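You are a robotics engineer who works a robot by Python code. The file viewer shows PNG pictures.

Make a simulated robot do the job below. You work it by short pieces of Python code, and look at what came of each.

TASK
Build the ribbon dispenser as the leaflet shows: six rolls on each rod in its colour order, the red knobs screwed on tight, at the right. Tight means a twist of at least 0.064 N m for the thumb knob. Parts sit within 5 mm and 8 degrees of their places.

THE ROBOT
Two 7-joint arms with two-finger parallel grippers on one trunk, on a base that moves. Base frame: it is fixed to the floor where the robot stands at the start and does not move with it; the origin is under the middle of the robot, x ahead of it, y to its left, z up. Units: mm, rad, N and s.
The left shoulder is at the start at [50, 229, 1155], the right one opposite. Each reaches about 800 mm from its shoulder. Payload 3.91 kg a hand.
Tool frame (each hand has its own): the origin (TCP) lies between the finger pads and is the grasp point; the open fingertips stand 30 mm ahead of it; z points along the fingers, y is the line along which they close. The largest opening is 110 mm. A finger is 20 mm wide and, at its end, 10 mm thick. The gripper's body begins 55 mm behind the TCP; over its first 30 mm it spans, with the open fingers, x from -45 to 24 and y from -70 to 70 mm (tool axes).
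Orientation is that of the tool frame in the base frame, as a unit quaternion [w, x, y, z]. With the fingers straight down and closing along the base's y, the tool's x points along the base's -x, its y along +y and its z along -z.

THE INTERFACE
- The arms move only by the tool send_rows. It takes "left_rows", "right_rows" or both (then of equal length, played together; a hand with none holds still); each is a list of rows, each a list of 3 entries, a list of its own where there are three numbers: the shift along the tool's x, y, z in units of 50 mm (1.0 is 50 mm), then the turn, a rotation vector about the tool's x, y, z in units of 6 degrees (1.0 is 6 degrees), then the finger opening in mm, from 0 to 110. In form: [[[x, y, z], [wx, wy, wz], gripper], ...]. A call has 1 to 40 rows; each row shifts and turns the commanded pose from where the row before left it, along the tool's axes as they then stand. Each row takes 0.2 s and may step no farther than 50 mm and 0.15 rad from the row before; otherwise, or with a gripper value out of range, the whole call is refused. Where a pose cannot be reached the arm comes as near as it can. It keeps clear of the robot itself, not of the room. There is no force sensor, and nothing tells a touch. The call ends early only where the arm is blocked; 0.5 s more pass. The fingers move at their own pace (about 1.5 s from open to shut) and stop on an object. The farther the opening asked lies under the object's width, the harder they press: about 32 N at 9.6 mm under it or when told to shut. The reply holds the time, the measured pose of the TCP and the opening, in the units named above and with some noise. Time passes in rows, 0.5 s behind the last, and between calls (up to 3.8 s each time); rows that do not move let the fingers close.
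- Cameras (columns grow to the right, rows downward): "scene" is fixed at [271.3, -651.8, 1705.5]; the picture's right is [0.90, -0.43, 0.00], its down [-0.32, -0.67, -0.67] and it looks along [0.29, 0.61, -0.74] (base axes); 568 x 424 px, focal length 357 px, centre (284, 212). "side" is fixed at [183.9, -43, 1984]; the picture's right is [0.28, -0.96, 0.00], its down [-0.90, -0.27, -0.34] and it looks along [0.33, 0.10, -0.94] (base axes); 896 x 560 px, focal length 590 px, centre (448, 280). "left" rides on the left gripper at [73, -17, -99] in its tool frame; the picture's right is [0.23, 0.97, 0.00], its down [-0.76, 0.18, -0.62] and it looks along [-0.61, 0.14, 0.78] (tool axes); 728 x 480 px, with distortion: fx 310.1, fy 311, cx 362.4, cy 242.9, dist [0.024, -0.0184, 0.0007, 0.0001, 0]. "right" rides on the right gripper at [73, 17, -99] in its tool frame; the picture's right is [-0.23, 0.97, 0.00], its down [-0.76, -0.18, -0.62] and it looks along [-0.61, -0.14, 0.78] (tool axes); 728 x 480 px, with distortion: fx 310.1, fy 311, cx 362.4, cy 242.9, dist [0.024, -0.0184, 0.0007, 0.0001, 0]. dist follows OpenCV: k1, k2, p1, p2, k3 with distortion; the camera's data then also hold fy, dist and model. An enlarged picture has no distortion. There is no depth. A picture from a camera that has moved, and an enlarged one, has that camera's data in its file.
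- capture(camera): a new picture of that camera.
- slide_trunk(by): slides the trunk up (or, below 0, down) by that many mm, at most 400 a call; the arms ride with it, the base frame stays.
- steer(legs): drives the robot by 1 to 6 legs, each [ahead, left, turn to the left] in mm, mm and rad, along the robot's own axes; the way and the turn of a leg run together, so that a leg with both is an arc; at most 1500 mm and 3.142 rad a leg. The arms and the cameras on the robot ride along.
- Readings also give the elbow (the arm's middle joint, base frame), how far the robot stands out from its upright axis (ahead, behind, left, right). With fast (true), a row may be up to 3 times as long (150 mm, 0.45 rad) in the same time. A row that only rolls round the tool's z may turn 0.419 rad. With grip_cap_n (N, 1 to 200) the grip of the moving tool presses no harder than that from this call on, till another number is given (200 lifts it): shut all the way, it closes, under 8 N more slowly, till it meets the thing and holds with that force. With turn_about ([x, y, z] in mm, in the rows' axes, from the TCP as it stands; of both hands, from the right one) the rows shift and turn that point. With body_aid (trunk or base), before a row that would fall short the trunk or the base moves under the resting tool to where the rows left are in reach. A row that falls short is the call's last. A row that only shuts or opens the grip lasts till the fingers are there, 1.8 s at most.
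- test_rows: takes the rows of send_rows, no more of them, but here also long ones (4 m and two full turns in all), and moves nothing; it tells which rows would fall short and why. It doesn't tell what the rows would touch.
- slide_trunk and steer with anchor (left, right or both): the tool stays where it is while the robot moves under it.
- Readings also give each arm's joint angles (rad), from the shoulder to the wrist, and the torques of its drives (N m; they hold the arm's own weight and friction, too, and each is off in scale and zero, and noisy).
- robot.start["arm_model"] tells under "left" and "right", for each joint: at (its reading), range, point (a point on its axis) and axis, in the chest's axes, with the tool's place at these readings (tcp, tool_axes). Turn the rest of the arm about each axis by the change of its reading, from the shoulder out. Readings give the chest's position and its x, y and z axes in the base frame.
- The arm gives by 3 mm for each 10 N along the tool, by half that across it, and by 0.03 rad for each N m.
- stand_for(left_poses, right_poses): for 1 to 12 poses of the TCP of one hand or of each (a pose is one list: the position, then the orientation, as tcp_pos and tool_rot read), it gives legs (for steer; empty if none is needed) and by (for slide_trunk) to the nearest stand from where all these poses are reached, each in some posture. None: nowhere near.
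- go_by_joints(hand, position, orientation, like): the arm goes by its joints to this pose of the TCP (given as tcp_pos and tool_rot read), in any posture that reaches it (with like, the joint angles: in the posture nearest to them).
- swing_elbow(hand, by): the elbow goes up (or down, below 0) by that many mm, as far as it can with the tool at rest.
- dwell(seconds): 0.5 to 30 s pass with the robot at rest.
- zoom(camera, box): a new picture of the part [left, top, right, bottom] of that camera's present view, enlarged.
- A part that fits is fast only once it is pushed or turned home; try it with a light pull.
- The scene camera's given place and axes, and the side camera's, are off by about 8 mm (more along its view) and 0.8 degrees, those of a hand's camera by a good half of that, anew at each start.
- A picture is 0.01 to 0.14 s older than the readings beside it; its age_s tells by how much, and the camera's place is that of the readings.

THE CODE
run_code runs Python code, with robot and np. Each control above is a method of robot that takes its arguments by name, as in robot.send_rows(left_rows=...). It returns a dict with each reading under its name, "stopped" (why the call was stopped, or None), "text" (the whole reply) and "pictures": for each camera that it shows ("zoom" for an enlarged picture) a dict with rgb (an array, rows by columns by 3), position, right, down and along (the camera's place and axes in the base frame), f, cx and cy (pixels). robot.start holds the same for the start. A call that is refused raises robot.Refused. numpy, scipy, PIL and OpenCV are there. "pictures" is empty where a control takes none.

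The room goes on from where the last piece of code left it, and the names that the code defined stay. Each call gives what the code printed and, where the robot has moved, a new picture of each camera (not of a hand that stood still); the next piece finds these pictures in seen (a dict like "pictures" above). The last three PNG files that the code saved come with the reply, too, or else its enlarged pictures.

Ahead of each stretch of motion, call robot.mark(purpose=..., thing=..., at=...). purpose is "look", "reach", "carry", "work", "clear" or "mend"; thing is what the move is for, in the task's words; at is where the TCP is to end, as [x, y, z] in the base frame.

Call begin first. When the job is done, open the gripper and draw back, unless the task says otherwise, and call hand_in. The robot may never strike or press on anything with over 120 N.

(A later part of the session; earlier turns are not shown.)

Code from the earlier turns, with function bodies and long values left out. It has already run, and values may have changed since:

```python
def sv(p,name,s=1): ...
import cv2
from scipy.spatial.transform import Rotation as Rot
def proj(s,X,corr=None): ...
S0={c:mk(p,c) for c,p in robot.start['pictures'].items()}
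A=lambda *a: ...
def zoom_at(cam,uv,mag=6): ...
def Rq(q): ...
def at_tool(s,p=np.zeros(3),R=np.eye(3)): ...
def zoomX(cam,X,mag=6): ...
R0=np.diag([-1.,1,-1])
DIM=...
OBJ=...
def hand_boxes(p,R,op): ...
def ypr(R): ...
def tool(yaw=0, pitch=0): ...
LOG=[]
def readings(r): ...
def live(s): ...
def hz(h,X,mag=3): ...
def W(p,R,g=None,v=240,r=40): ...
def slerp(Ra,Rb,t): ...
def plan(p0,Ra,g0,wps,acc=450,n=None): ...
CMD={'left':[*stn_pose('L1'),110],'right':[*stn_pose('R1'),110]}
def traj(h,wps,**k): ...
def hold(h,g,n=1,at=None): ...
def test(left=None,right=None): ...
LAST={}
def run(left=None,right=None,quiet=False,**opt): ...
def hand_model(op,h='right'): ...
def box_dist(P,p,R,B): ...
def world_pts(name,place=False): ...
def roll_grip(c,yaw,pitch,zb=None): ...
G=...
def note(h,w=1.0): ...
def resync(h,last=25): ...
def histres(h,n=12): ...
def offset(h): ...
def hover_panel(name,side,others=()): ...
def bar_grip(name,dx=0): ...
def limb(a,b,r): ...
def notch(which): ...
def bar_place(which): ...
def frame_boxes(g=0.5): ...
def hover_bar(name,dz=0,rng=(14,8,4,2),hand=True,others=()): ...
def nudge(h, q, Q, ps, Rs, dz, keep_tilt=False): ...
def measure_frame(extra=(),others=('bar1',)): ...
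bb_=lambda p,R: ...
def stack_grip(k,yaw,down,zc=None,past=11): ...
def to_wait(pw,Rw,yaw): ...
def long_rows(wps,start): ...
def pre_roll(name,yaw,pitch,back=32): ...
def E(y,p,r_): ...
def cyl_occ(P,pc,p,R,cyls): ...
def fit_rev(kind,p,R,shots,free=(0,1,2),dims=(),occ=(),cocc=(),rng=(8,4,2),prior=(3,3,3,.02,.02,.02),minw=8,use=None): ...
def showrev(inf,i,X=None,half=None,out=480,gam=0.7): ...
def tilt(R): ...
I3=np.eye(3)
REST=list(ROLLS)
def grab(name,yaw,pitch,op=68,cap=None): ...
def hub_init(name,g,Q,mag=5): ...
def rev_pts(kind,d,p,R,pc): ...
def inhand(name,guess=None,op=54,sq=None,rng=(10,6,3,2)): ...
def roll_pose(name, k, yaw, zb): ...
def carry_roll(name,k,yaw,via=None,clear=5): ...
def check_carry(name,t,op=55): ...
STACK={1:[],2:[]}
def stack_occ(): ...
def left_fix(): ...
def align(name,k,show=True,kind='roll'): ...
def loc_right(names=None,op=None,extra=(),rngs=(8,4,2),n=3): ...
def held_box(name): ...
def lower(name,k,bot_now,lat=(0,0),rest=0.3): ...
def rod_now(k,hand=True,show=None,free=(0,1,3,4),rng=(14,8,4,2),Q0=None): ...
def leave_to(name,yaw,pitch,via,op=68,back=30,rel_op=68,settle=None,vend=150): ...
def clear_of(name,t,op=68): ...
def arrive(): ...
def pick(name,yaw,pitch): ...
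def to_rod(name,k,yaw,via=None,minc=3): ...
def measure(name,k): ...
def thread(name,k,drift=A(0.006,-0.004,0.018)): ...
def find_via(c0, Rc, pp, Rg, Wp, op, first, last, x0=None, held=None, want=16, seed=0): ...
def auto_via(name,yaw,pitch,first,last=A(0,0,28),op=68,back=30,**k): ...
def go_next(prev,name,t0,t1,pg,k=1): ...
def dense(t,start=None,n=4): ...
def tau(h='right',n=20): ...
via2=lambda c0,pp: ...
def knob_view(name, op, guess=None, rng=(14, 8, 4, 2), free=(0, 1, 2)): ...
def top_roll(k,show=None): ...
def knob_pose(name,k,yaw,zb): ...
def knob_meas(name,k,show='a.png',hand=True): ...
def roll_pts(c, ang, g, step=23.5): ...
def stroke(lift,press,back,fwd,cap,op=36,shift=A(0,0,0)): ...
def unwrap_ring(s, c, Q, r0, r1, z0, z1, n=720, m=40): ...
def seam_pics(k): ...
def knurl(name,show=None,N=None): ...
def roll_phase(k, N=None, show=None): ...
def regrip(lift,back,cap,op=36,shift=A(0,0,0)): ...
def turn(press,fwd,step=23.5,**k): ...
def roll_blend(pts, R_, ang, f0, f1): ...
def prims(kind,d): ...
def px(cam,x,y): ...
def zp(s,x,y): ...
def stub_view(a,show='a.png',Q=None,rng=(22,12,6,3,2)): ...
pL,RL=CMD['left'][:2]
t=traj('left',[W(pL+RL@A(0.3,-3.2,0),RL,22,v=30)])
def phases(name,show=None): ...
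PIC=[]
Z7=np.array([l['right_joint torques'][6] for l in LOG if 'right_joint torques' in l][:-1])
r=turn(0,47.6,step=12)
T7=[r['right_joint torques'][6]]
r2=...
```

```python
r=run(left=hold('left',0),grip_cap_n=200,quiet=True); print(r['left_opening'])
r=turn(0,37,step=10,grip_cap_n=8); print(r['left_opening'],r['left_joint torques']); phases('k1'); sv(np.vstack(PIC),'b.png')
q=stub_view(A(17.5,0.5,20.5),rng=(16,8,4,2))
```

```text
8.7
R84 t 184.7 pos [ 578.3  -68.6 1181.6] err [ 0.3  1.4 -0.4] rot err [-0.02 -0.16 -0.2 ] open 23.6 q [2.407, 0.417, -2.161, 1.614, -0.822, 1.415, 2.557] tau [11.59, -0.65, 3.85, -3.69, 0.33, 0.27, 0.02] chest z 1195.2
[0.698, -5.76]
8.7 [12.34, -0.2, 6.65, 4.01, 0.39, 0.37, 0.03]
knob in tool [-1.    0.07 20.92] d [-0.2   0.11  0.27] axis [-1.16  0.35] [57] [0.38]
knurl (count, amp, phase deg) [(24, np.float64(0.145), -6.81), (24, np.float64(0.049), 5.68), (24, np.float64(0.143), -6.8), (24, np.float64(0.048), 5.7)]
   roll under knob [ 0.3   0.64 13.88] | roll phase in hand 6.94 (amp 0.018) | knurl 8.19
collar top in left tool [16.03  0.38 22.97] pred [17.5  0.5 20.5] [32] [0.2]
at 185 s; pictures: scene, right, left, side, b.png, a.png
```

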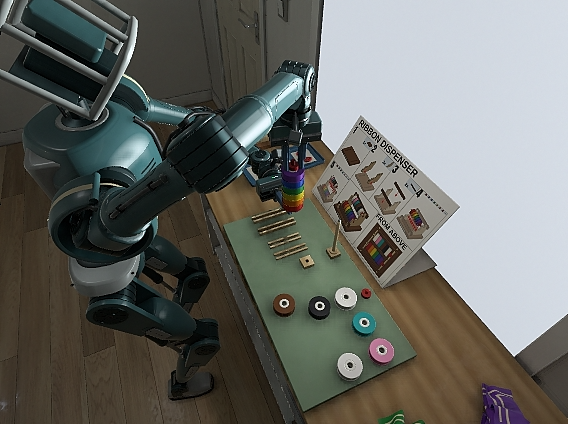

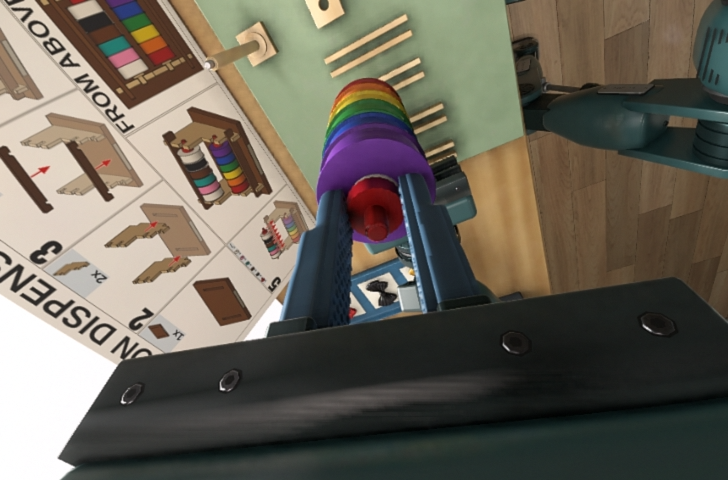

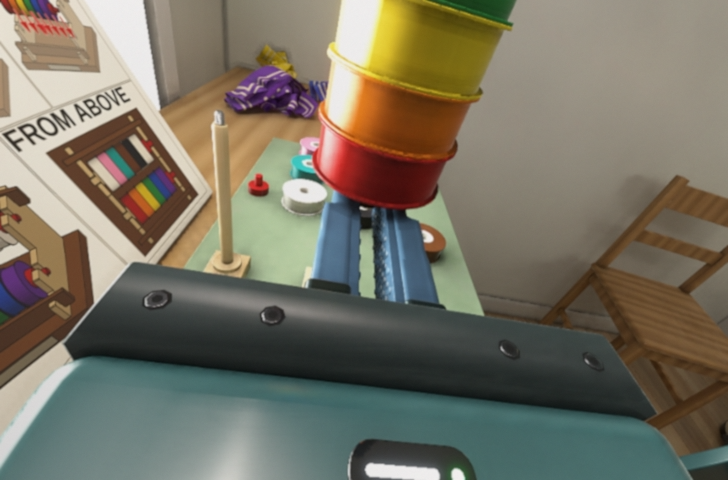

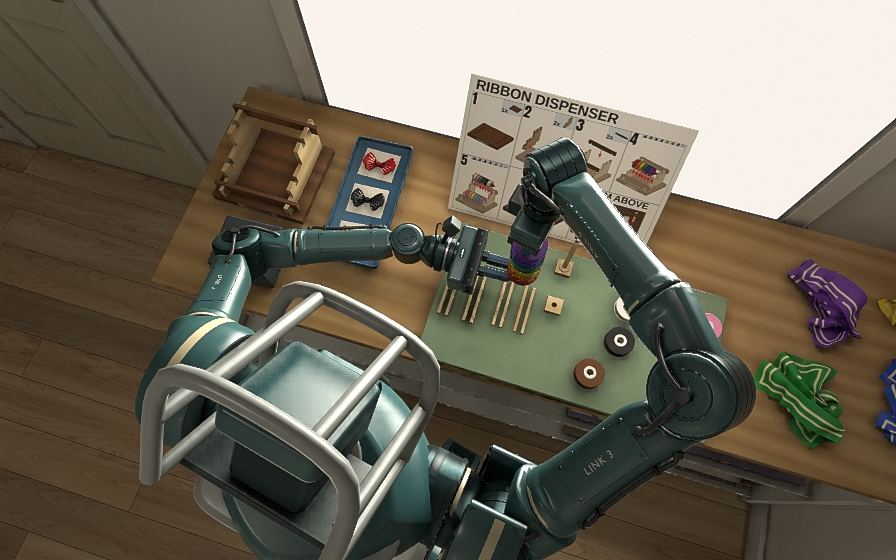

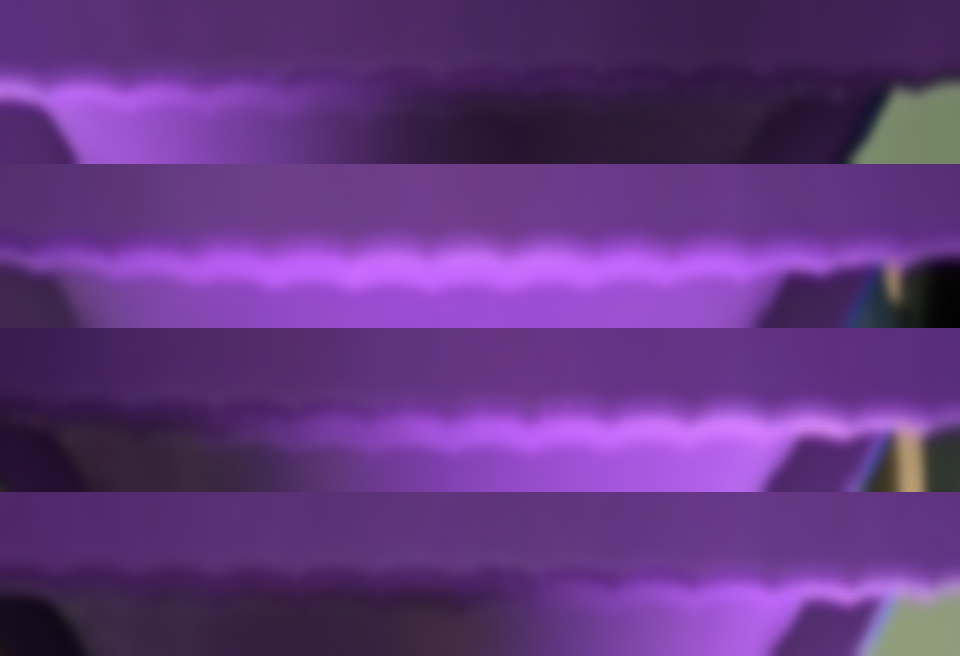

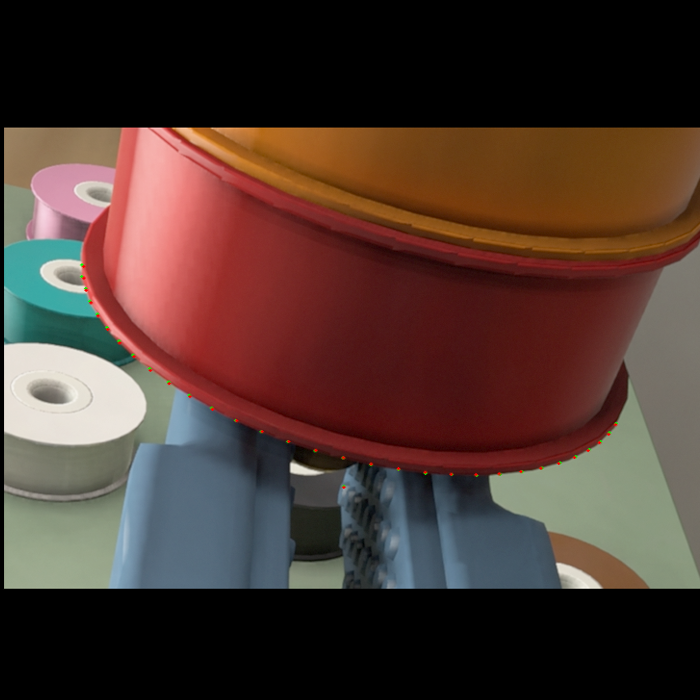

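```python
pL,RL=CMD['left'][:2]
robot.mark(purpose='reach',thing="rod's collar, to hold it for tightening the knob",at=(pL+A(0,0,7)).round(1).tolist())
r=run(left=hold('left',36),quiet=True)
tr=roll_pts(CMD['right'],-70,0,step=20); tl=plan(pL,RL,36,[W(pL+RL@A(6.6,0.3,0.5),RL,36,v=20)],n=len(tr))
r=run(left=tl,right=tr,grip_cap_n=10); print(r["right joints allow a turn about the tool's z of"])
q=stub_view(A(10.5,0.3,20.5),rng=(16,8,4,2)); phases('k1')
```

```text
L86 t 186.8 pos [ 578.9  -49.6 1017.8] err [-1.  -0.4 -1. ] rot err [-0.34  0.   -0.11] open 35.6 q [0.869, 0.482, -1.25, 1.707, 2.44, -0.311, 1.669] tau [11.69, -0.19, 6.28, 4.27, 0.34, 0.18, 0.02] chest z 1195.1
R86 t 186.8 pos [ 577.9  -68.9 1181.9] err [-0.1  1.1 -0.1] rot err [ 0.22 -0.07 -0.15] open 23.6 q [2.257, 0.489, -1.943, 1.614, -0.974, 1.541, 1.431] tau [12.43, -0.3, 4.73, -3.47, -0.11, 0.09, -0.01] chest z 1195.1
[1.92, -4.538]
collar top in left tool [10.8  -0.55 19.57] pred [10.5  0.3 20.5] [33] [0.57]
knob in tool [-0.87  0.05 20.68] d [ 0.13 -0.02 -0.24] axis [-1.22  0.4 ] [51] [0.4]
knurl (count, amp, phase deg) [(24, np.float64(0.154), -7.23), (24, np.float64(0.093), -7.12), (24, np.float64(0.155), -7.22), (24, np.float64(0.093), -7.13)]
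   roll under knob [ 0.8   0.05 13.18] | roll phase in hand 3.89 (amp 0.031) | knurl 7.77
at 187 s; pictures: scene, right, left, side, a.png
```

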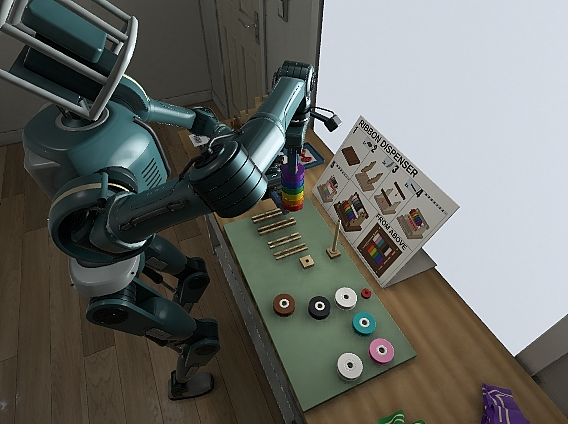

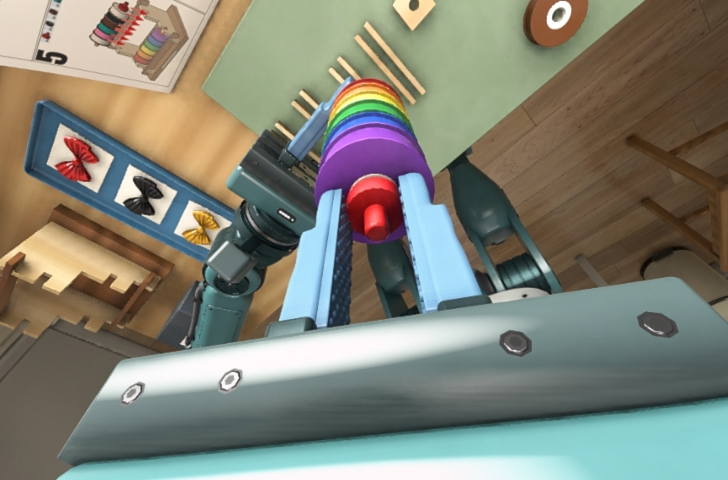

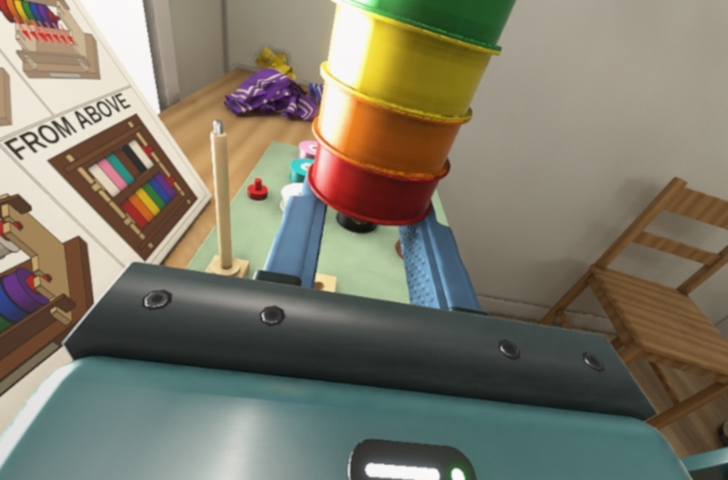

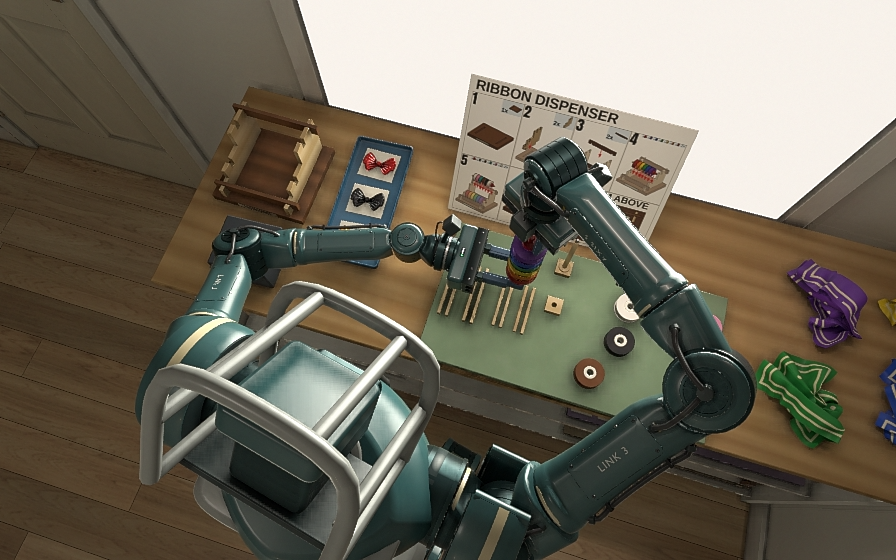

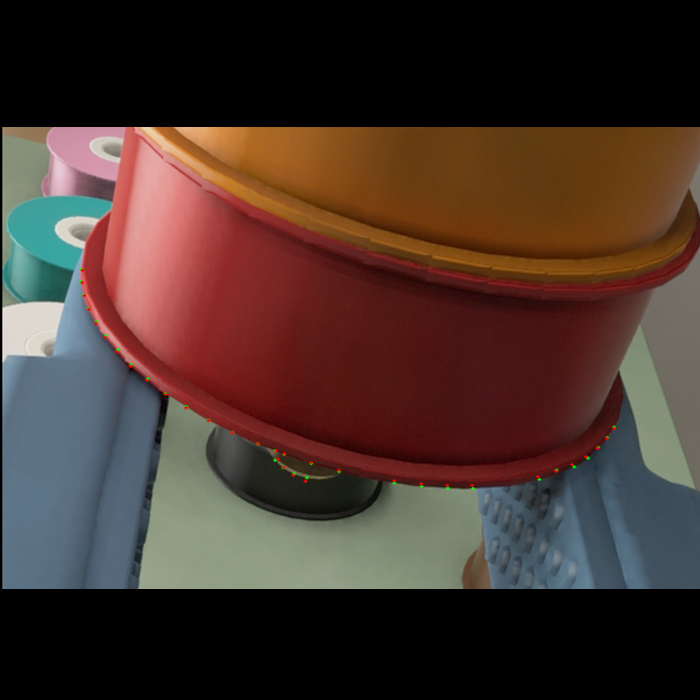

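```python
robot.mark(purpose='work',thing='red knob',at=CMD['right'][0].round(1).tolist())
r=run(left=hold('left',0),grip_cap_n=200); print(r['left_opening'])
assert 19<r['left_opening']<25
phases('k1')
r=turn(0,52.5,step=10); print(r['left_opening'],r['left_joint torques']); phases('k1'); sv(np.vstack(PIC[-3:]),'b.png')
```

```text
L87 t 187.5 pos [ 579.2  -49.4 1017.7] err [-0.7 -0.2 -1.1] rot err [-0.29  0.06 -0.17] open 22.1 q [0.867, 0.482, -1.25, 1.707, 2.44, -0.312, 1.669] tau [11.31, -1.25, 5.97, 4.53, 0.33, -0.03, -0.05] chest z 1195.1
22.1
knob in tool [-0.77  0.04 20.55] d [ 0.1  -0.01 -0.13] axis [-1.44  0.29] [51] [0.41]
knurl (count, amp, phase deg) [(24, np.float64(0.153), -7.17), (24, np.float64(0.049), 7.14), (24, np.float64(0.154), -7.17), (24, np.float64(0.049), 7.14)]
   roll under knob [-0.12  0.27 13.55] | roll phase in hand 4.77 (amp 0.028) | knurl 7.83
R88 t 189.6 pos [ 577.6  -70.6 1181.2] err [-0.4 -0.6 -0.8] rot err [ 0.09 -0.24 -0.33] open 24.1 q [2.384, 0.435, -2.119, 1.618, -0.853, 1.438, 2.274] tau [11.79, -0.11, 4.18, -3.75, -0.08, -0.05, 0.08] chest z 1194.8
[1.047, -5.411]
22.1 [12.3, -0.14, 6.59, 4.24, 0.4, 0.21, 0.02]
knob in tool [-1.29  0.07 20.65] d [-0.52  0.03  0.1 ] axis [-1.73  0.31] [58] [0.42]
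knurl (count, amp, phase deg) [(24, np.float64(0.154), 3.27), (24, np.float64(0.106), 1.95), (24, np.float64(0.153), 3.28), (24, np.float64(0.105), 1.96)]
   roll under knob [ 0.28  0.56 13.68] | roll phase in hand 8.89 (amp 0.023) | knurl 3.27
at 190 s; pictures: scene, right, left, side, b.png
```

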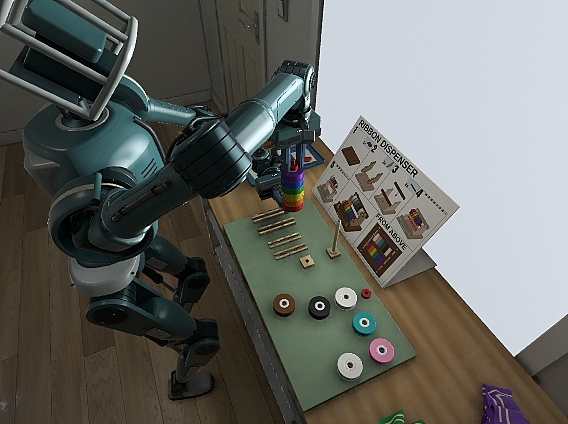

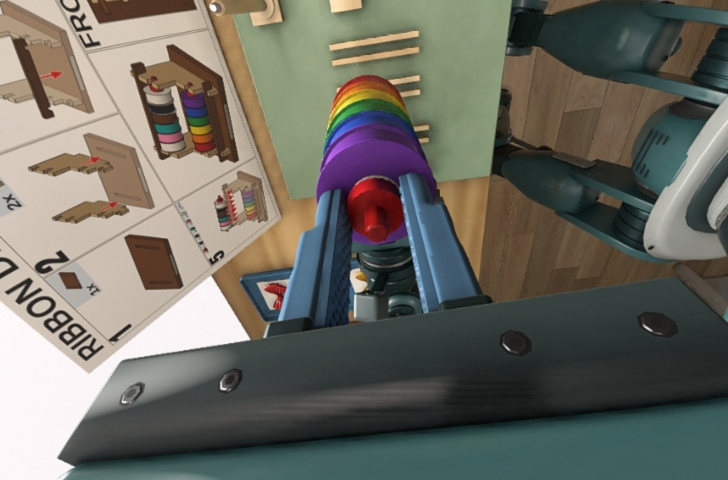

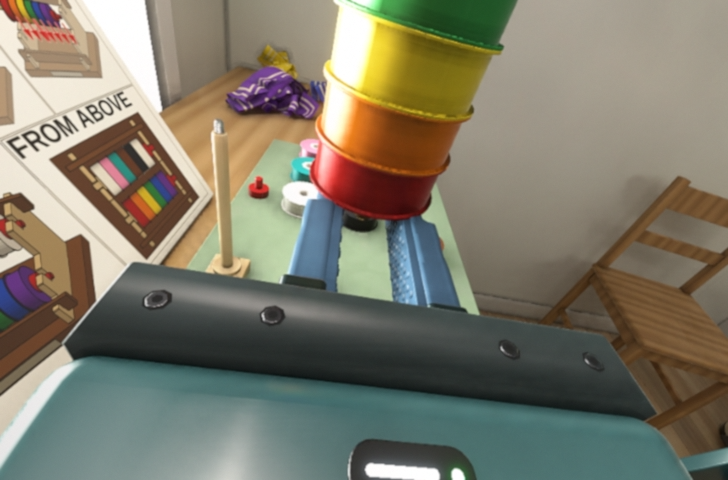

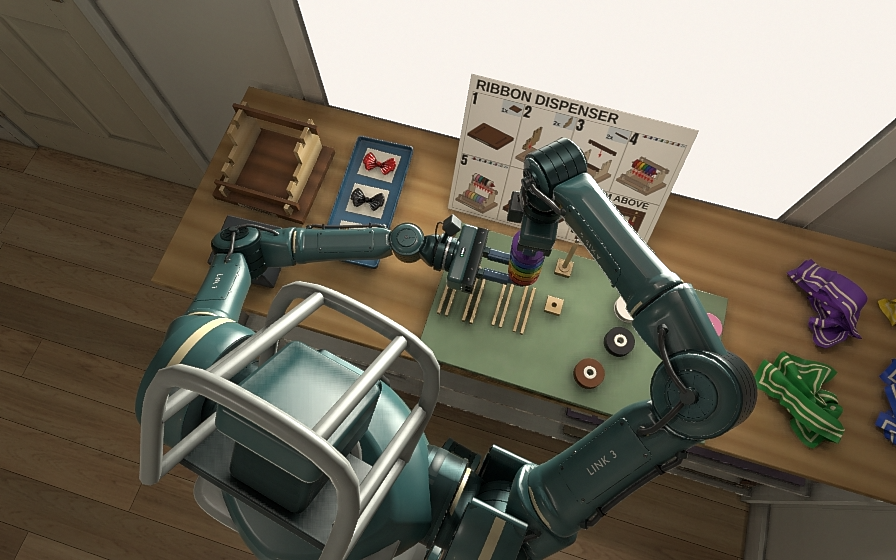

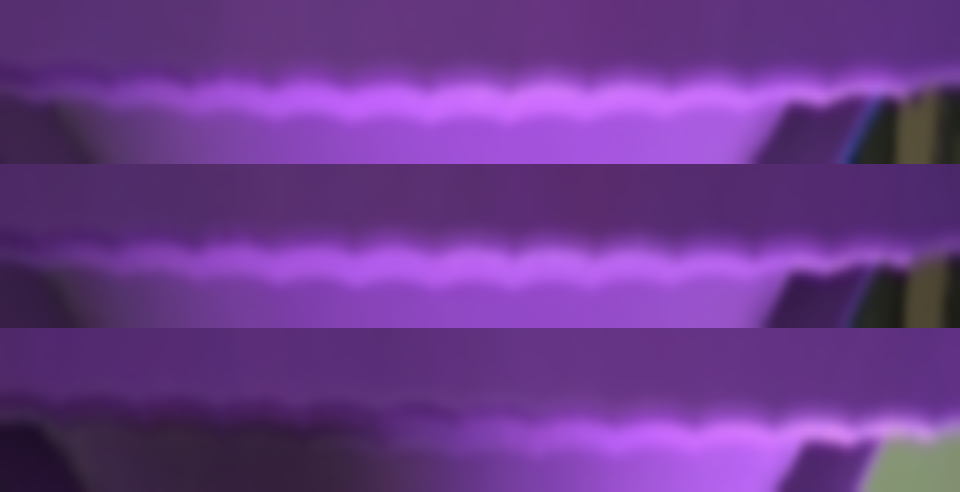

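```python
pL,RL=CMD['left'][:2]; tg=pL+RL@A(70.4,-0.3,-0.6)
t=hold('left',72)+plan(pL,RL,72,[W(tg,RL,72,v=130)])
print(test(left=t))
robot.mark(purpose='reach',thing='rod with its six rolls',at=tg.round(1).tolist())
r=run(left=t); print(r['left_elbow'])
_prB=prims
def prims(kind,d):
    if kind=='mid': # origin at the joint of rolls 3 and 4
        return [('s',z+3,z+17,d['rr'],5) for z in(-20,0,20,40)]+[('c',z+0.9,27.8,'b',60) for z in(-19.9,0,19.9,39.8)]+[('c',59.7,27.8,'b',60)],[(-60,60,24)]
    return _prB(kind,d)
DIM['mid']={'rr':26.0}
def mid_view(a,Q,show='a.png',free=(0,1,2),dims=()):
    s=[at_tool(zoom_at('left',proj(at_tool(S0['left']),a+A(18,0,0)),1.8))]; B=hand_boxes(np.zeros(3),I3,LAST['left_opening']+1)
    q,Q,d,inf=fit_rev('mid',a,Q,s,free=free,dims=dims,rng=(12,6,3,2),occ=B[:1]+B[2:],prior=(4,4,4,.01,.01,.01))
    print('stack middle in left tool',q,d,inf['n'],inf['mad'])
    if show: sv(showrev(inf,0,q+A(18,0,0),60,800),show)
    return q,Q
q,Q=mid_view(A(0,0,21),RL.T,dims=['rr'])
```

```text
every row is in reach
L89 t 191.8 pos [ 579.9  -46.6 1088. ] err [-0.3  2.  -1.2] rot err [ 0.23  0.   -0.  ] open 72.3 q [1.122, 0.545, -1.368, 1.827, 2.449, -0.192, 1.89] tau [11.99, 0.17, 7.31, 2.76, 0.25, 0.4, -0.03] chest z 1194.8
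[507.1, 434.8, 1078.2]
stack middle in left tool [-1.75  1.78 21.34] {'rr': 26.405287551145044} [114] [0.58]
at 192 s; pictures: scene, left, side, a.png
```

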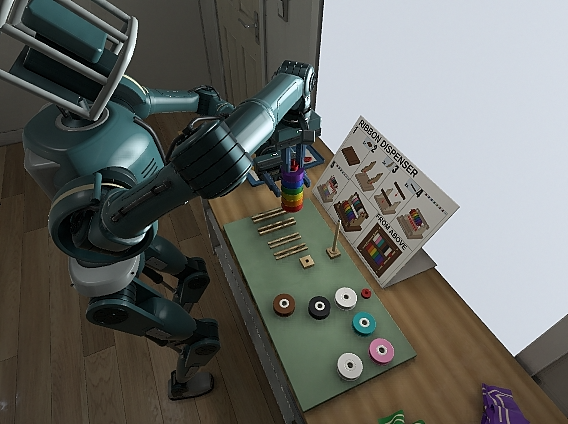

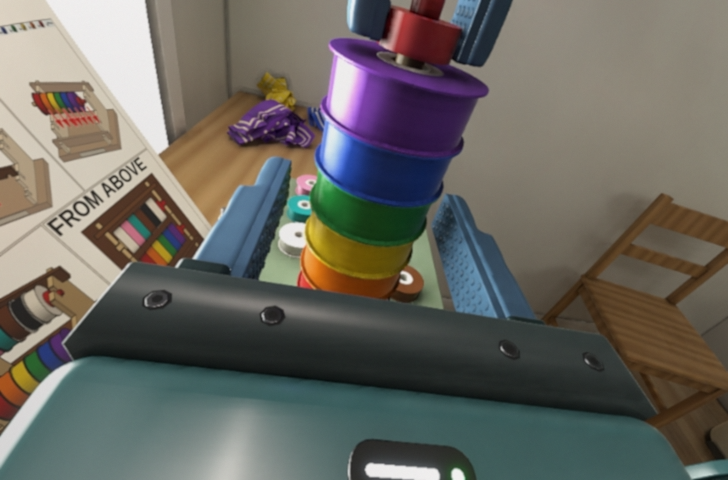

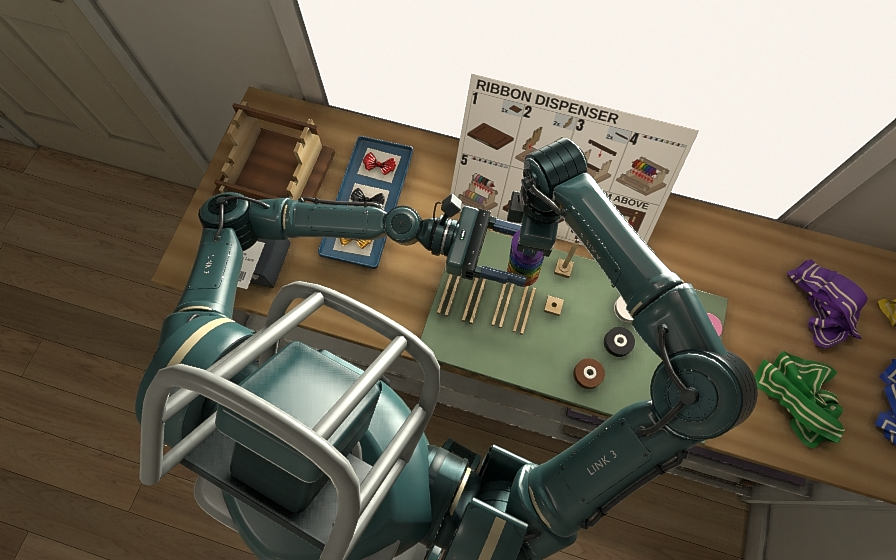

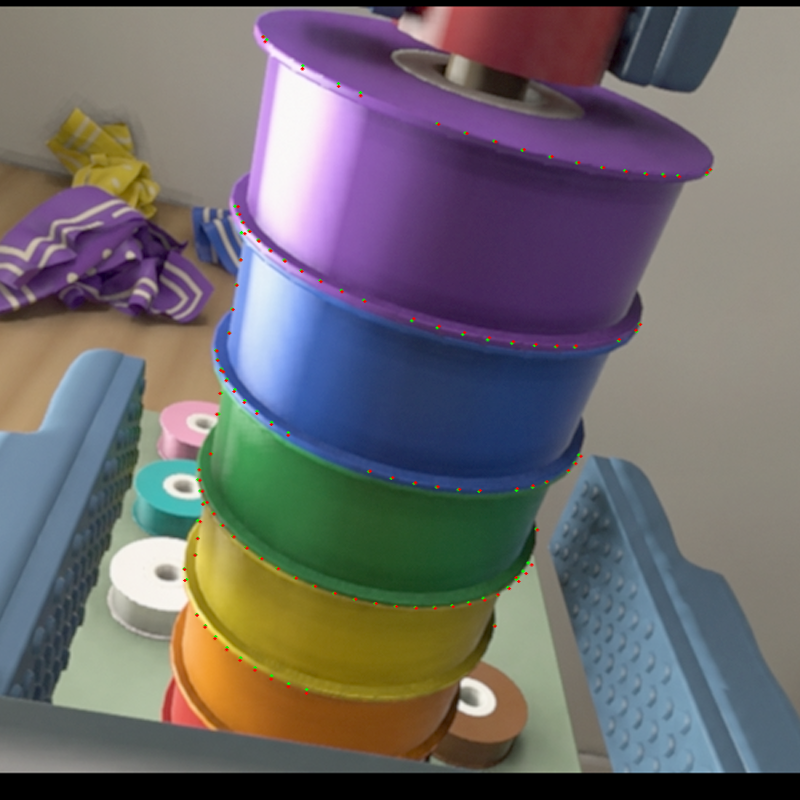

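```python
pL,RL=CMD['left'][:2]; p1=pL+RL@A(-0.5,1.2,0)
t=[(p1,RL,66)]+[(p1,RL,0)]+[(p1+A(0,0,1.5),RL,0),(p1+A(0,0,3),RL,0)]
r=run(left=t,grip_cap_n=14)
def load_view(name,guess,show='a.png',rng=(14,8,4,2)):
    # the knob (and so the rod) in the left tool's frame
    g,Q=guess; s=[at_tool(zoom_at('left',proj(at_tool(S0['left']),g),4.5))]
    q,Q2,d,inf=fit_rev('knob',g,Q,s,free=(0,1,2),rng=rng,prior=(4,4,4,.01,.01,.01),occ=OCC_L)
    print('knob in left tool',q,inf['n'],inf['mad'])
    return q,inf
OCC_L=[(RL.T@(p-pL),RL.T@R,lo,hi) for p,R,lo,hi in hand_boxes(*CMD['right'][:2],25)[2:]]
qm,Qm=mid_view(A(-1,0,21),RL.T,show='b.png')
q,inf=load_view('k1',(A(69.5,0,21),RL.T)); sv(showrev(inf,0,half=25,out=600),'a.png')
```

```text
L90 t 193.9 pos [ 577.9  -49.5 1090.9] err [-1.1 -0.9 -0.8] rot err [-0.17  0.29  0.17] open 53.5 q [1.124, 0.541, -1.368, 1.833, 2.45, -0.185, 1.897] tau [11.95, -0.84, 7.79, 2.56, 0.25, 0.26, -0.06] chest z 1194.8
stack middle in left tool [-1.25  0.41 22.2 ] {'rr': 26.0} [100] [0.42]
knob in left tool [69.75 -0.23 18.38] [40] [0.33]
at 194 s; pictures: scene, left, side, b.png, a.png
```

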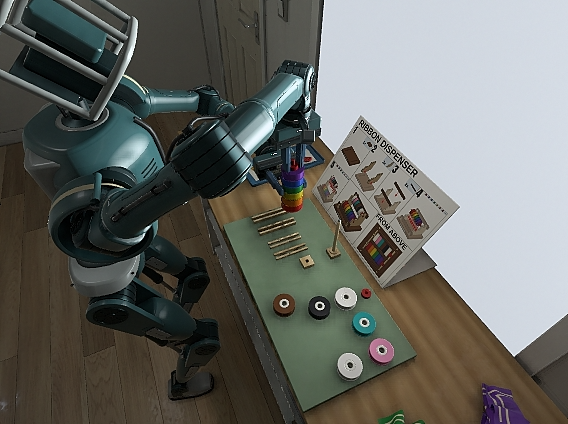

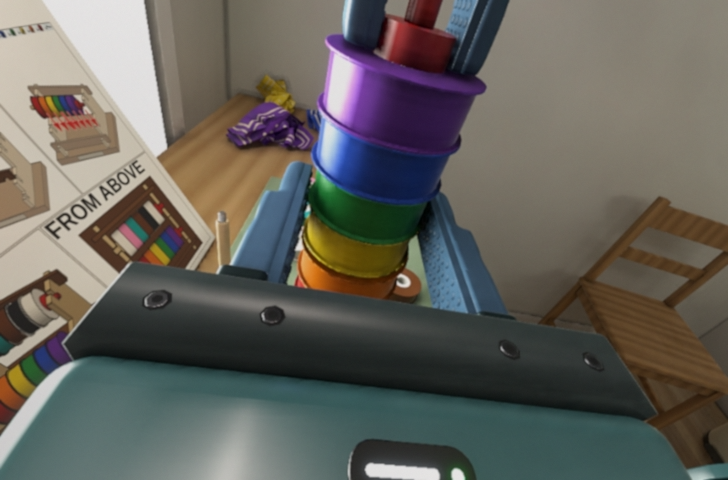

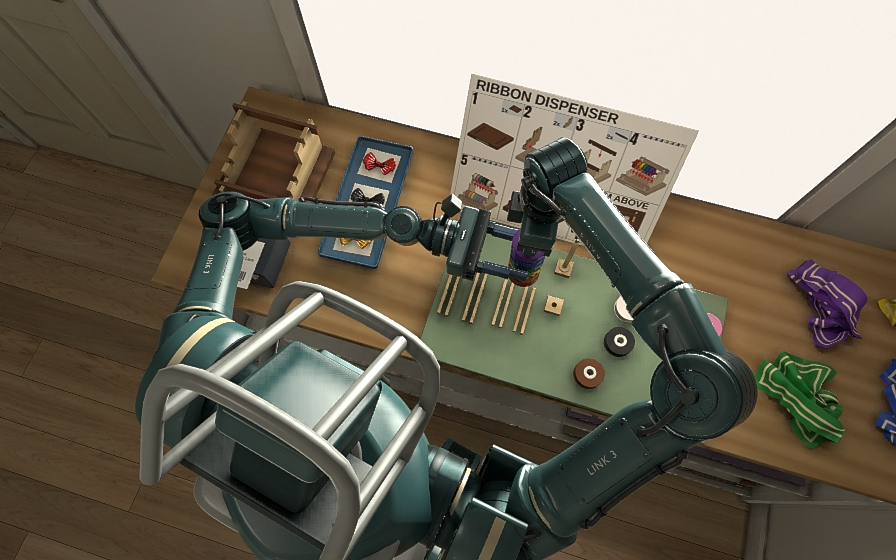

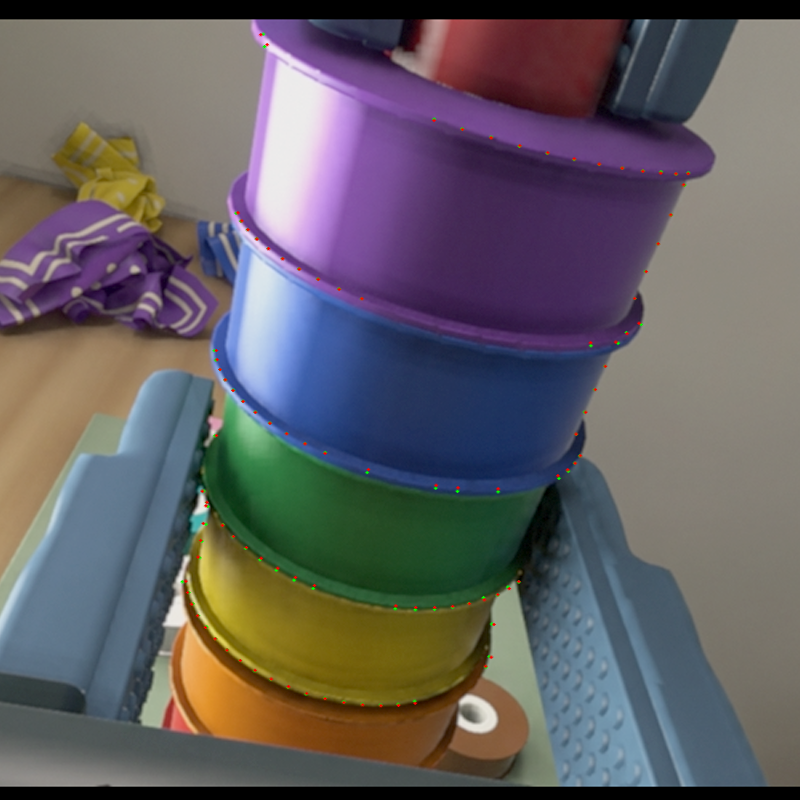

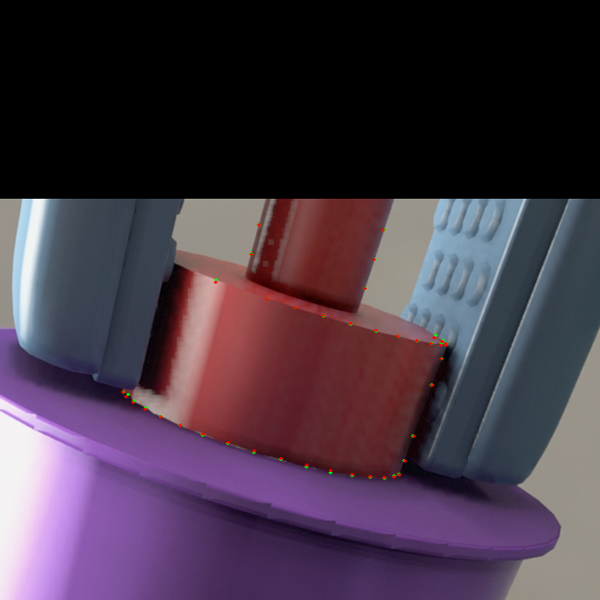

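```python
STACK1=STACK[1]; STACK[1]=[]   # rod 1 has left its block
print(REST)
for nm,opts in(('white2',[(y,40) for y in(-20,-30,-40,-50,-60,-70,-80)]),('pink',[(y,40) for y in(-40,-50,-60,-70,-80,-90)]),('teal',[(y,p) for p in(40,-28) for y in(-60,-70,-80,-90,-100)])):
    Wp=world_pts(nm); o=[]
    for yaw,pitch in opts:
        pg,Rg=roll_grip(OBJ[nm][1],yaw,pitch); o.append((yaw,pitch,round(float(box_dist(Wp,pg,Rg,hand_model(68)).min()),1)))
    print(nm,o)
print([ (l['t'],np.round(l['right_tcp_pos']).tolist(),np.round(ypr(Rq(l['right_tool_rot'])@R0.T)).tolist(),l['right_joint angles'][6]) for l in LOG if 'right_tcp_pos' in l and 70<l['t']<104])
```

```text
['brown', 'black', 'white1', 'teal', 'pink', 'white2']
white2 [(-20, 40, 40.2), (-30, 40, 33.9), (-40, 40, 26.5), (-50, 40, 19.8), (-60, 40, 14.5), (-70, 40, 11.6), (-80, 40, 11.2)]
pink [(-40, 40, 1.7), (-50, 40, 6.6), (-60, 40, 12.5), (-70, 40, 14.2), (-80, 40, 14.2), (-90, 40, 13.8)]
teal [(-60, 40, 17.4), (-70, 40, 21.0), (-80, 40, 23.1), (-90, 40, 20.4), (-100, 40, 23.3), (-60, -28, 27.3), (-70, -28, 33.4), (-80, -28, 38.2), (-90, -28, 43.4), (-100, -28, 37.0)]
[(72.6, [547.0, -356.0, 919.0], [-48.0, -40.0, -0.0], -1.445), (74.7, [549.0, -355.0, 889.0], [-48.0, -40.0, -0.0], -1.374), (77.2, [588.0, -135.0, 1041.0], [-85.0, -41.0, -0.0], -0.586), (78.7, [589.0, -135.0, 1012.0], [-85.0, -41.0, -0.0], -0.55), (80.2, [588.0, -138.0, 907.0], [-85.0, -41.0, -0.0], -0.447), (80.8, [587.0, -134.0, 905.0], [-85.0, -41.0, -0.0], -0.438), (83.7, [472.0, -359.0, 920.0], [-70.0, -40.0, -0.0], -1.021), (86.1, [468.0, -357.0, 890.0], [-70.0, -40.0, -0.0], -0.953), (88.8, [582.0, -137.0, 1044.0], [-70.0, -40.0, -0.0], -0.731), (90.6, [584.0, -136.0, 927.0], [-70.0, -40.0, -0.0], -0.578), (91.3, [584.0, -136.0, 927.0], [-70.0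, -41.0, -0.0], -0.574), (94.9, [540.0, -210.0, 918.0], [-140.0, 28.0, 0.0], -0.063), (97.2, [537.0, -213.0, 894.0], [-140.0, 28.0, 0.0], -0.068), (99.2, [579.0, -159.0, 1046.0], [-140.0, 27.0, -0.0], 0.054), (101.0, [582.0, -158.0, 952.0], [-140.0, 28.0, -0.0], 0.089), (101.6, [582.0, -158.0, 951.0], [-140.0, 28.0, -0.0], 0.089)]
at 194 s; pictures: none, as the robot has not moved
```

```python
def rod_place(which,th,dip=0.):
    # tool attitude and axis centre for a rod lying in its notches; th>0: the hand leans away from the robot; dip>0: collar end lower
    a,b=notch(which); u=(b-a)/np.linalg.norm(b-a); c=(a+b)/2+A(0,0,4.94); n=np.cross(A(0,0,1),u); n/=np.linalg.norm(n); up=np.cross(u,n)
    t=np.radians(th); z=-np.cos(t)*up-np.sin(t)*n; R=np.stack([u,np.cross(z,u),z],1)
    return c,u,n,Rot.from_rotvec(-n*np.radians(dip)).as_matrix()@R
c,u,n,Rp=rod_place('rodF',12,0); print(c,u,n,'\n',Rp, rod_place('rodF',12,3)[3][:,0])
GM=A(-1,0,21.5)
c,u,n,Rp=rod_place('rodF',12,2.5)
pL,RL=CMD['left'][:2]; ph=c+A(0,0,46)-Rp@GM
wl=[W(pL+A(0,70,0),RL,r=50),W(A(660,330,1095),slerp(RL,Rp,0.62),r=110),W(ph+A(0,0,85),Rp,r=45),W(ph,Rp,v=150)]
tl=hold('left',0,3)+traj('left',wl)
c0,Rc=CMD['right'][:2]; pg,Rg,pp=pre_roll('white2',-50,40,30); print(ypr(Rc@R0.T),pp)
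y0=ypr(Rc@R0.T)[0]-360
wr=[W(c0+A(0,0,30),Rc,60,v=150,r=12),W(A(565,-160,1190),tool(y0+70,0),68,r=60),W(A(545,-300,1120),tool(y0+140,8),68,r=60),W(A(530,-420,1010),tool(-65,32),68,r=50),W(pp+A(0,0,25),Rg,68,r=20),W(pp,Rg,68,v=150)]
tr=hold('right',42)+traj('right',wr); print(len(tl),len(tr)); print(clear_of('white2',tr))
print(test(left=[tl[0]]+tl,right=tr))
print(test(left=tl+[(ph-A(0,0,46),Rp,0)]))
```

```text
[695.92 505.95 901.44] [-0.03 -1.   -0.  ] [ 1.   -0.03  0.  ] 
 [[-0.03 -0.98 -0.21]
 [-1.    0.03  0.01]
 [-0.    0.21 -0.98]] [-0.03 -1.    0.05]
[94.3  0.   0. ] [ 531.61 -434.66  920.26]
20 32
[171, 176, 193, 190, 187, 184, 181, 179, 177, 176, 174, 171, 168, 166, 167, 170, 175, 183, 193, 199, 188, 175, 166, 159, 145, 132, 119, 104, 81, 57, 37, 31]
every row is in reach
every row is in reach
at 194 s; pictures: scene, side
```

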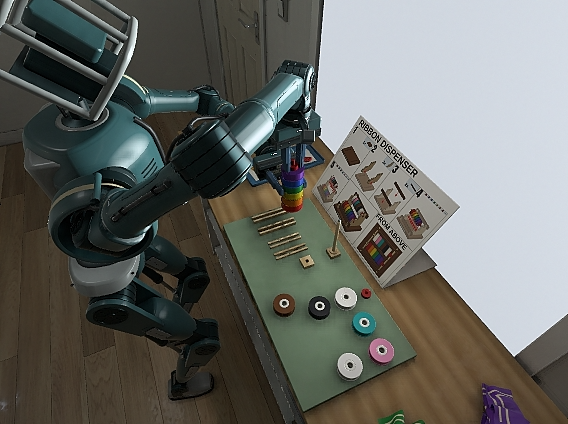

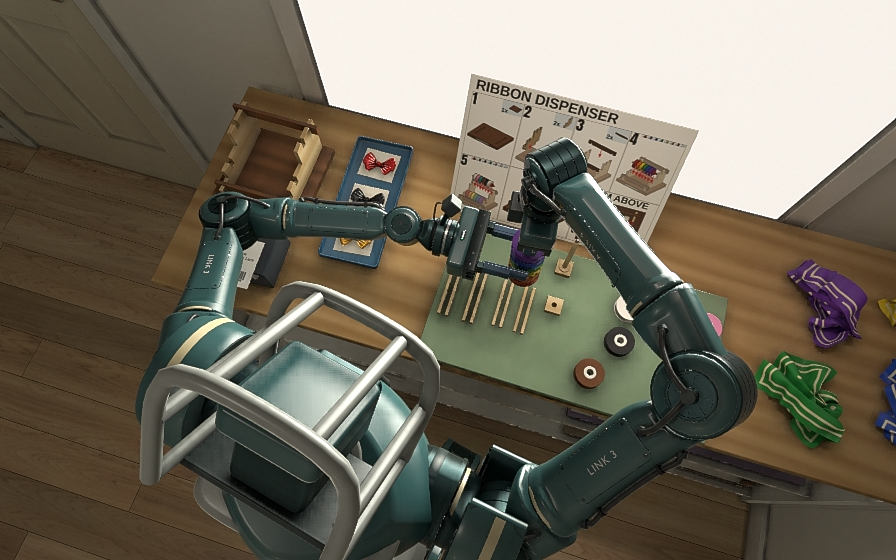

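```python
robot.mark(purpose='clear',thing='red knob',at=(c0+A(0,0,30)).round(1).tolist())
r=run(right=tr[:1],quiet=True); print(r['left_opening'],r['right_opening'])
OCC_L=[]; q,inf=load_view('k1',(A(69.7,0,18.4),RL.T)); assert abs(q[0]-69.5)<3
robot.mark(purpose='carry',thing='front rod with its six rolls',at=(ph-A(0,0,46)).round(1).tolist())
r=run(left=tl,right=tr[1:]); print(r['left_elbow'],r['right_elbow'])
arrive()
```

```text
53.0 42.2
knob in left tool [69.58  0.77 19.23] [44] [0.46]
L92 t 201.1 pos [700.5 506.5 964.5] err [ 0.12  0.79 -4.  ] rot err [-0.29  0.24 -0.07] open 53.0 q [1.552, 1.051, -1.686, 1.117, 1.705, -1.648, 1.751] tau [12.54, 0.36, 6.03, 0.34, 0.14, -0.14, -0.01] chest z 1190.9
R92 t 201.1 pos [ 531.5 -432.8  919.2] err [-0.11  1.86 -1.06] rot err [-0.07 -0.12 -0.11] open 68.5 q [1.754, 1.372, -2.201, 1.932, -2.487, 1.073, -1.475] tau [8.07, -2.46, 5.42, 0.05, -0.49, 0.02, -0.04] chest z 1190.9
[448.4, 559.3, 1187.6] [196.5, -431.7, 1197.4]
R92 d [-0.63  1.87  1.26] [-0.01  0.14 -0.02] n 213 mad 0.24 tcp [ 530.87 -430.93  920.46]
offset [-0.73  3.73  0.2 ]
at 201 s; pictures: scene, right, left, side, 854_zoom.png, 855_zoom.png, 856_zoom.png
```

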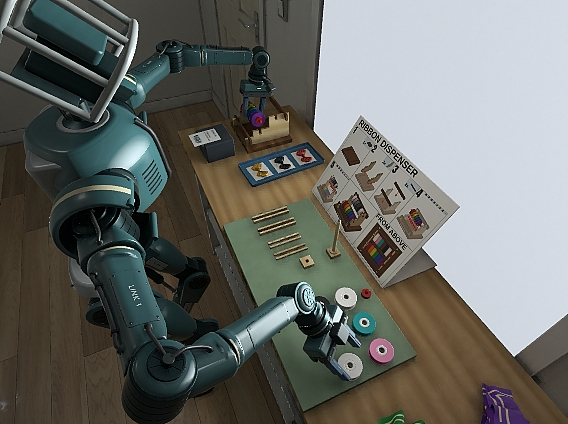

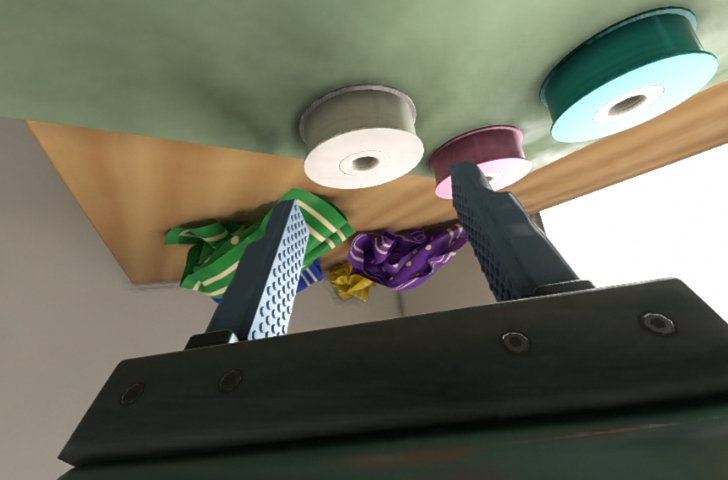

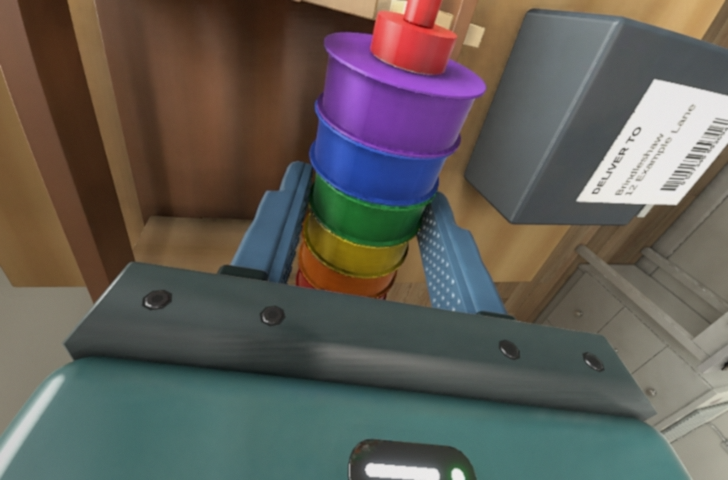

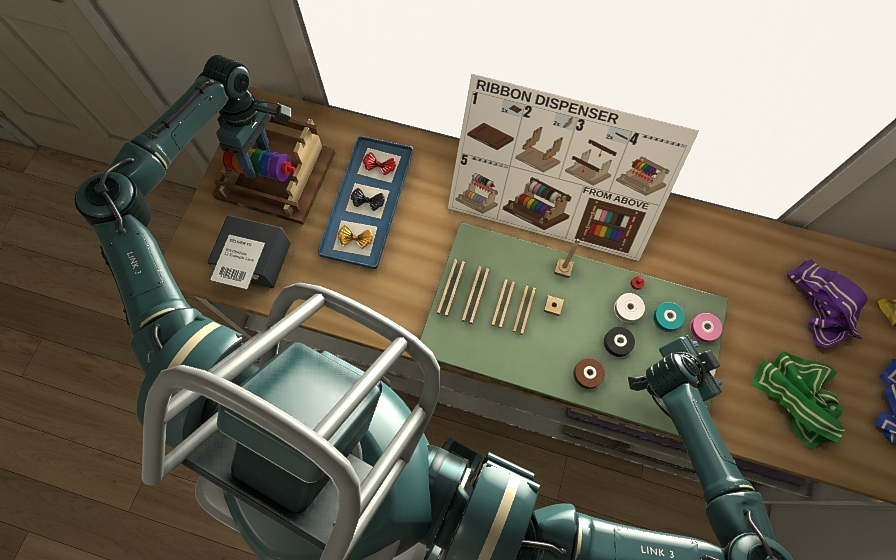

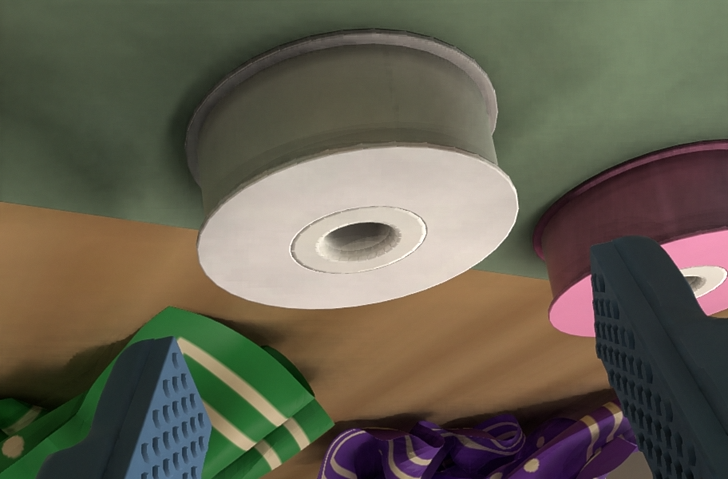

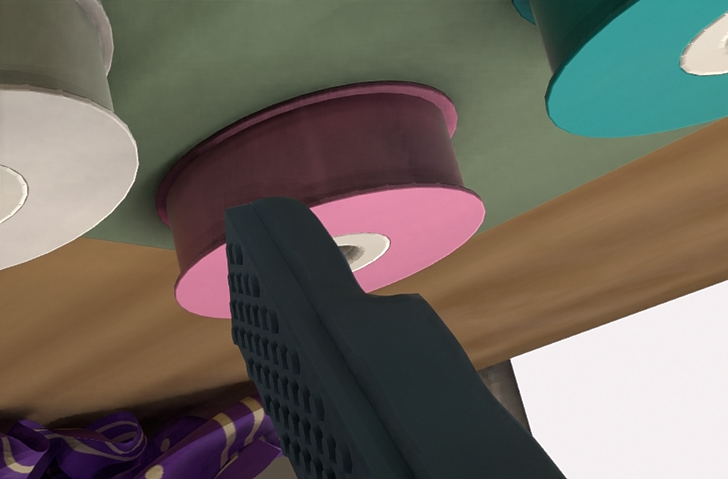

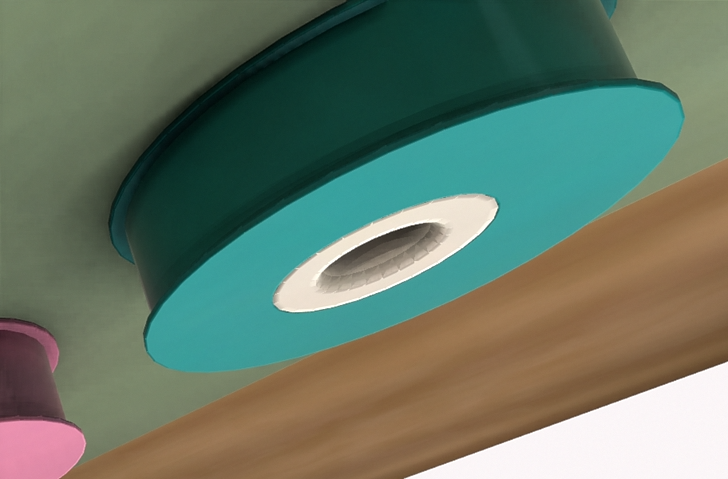

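```python
X=A(700,505,925)
s1=zoomX('scene',X); s2=zoomX('side',X); s3=live(hz('left',A(694,436,925),3))
gm=lambda im:(255*(im/255.)**0.7).astype(np.uint8)
sv(gm(cv2.resize(s1['rgb'],None,fx=2,fy=2,interpolation=cv2.INTER_CUBIC)),'a.png'); sv(gm(cv2.resize(s2['rgb'],None,fx=1.5,fy=1.5,interpolation=cv2.INTER_CUBIC)),'b.png'); sv(gm(cv2.resize(s3['rgb'],None,fx=1.5,fy=1.5,interpolation=cv2.INTER_CUBIC)),'c.png')
```

```text
at 201 s; pictures: a.png, b.png, c.png
```

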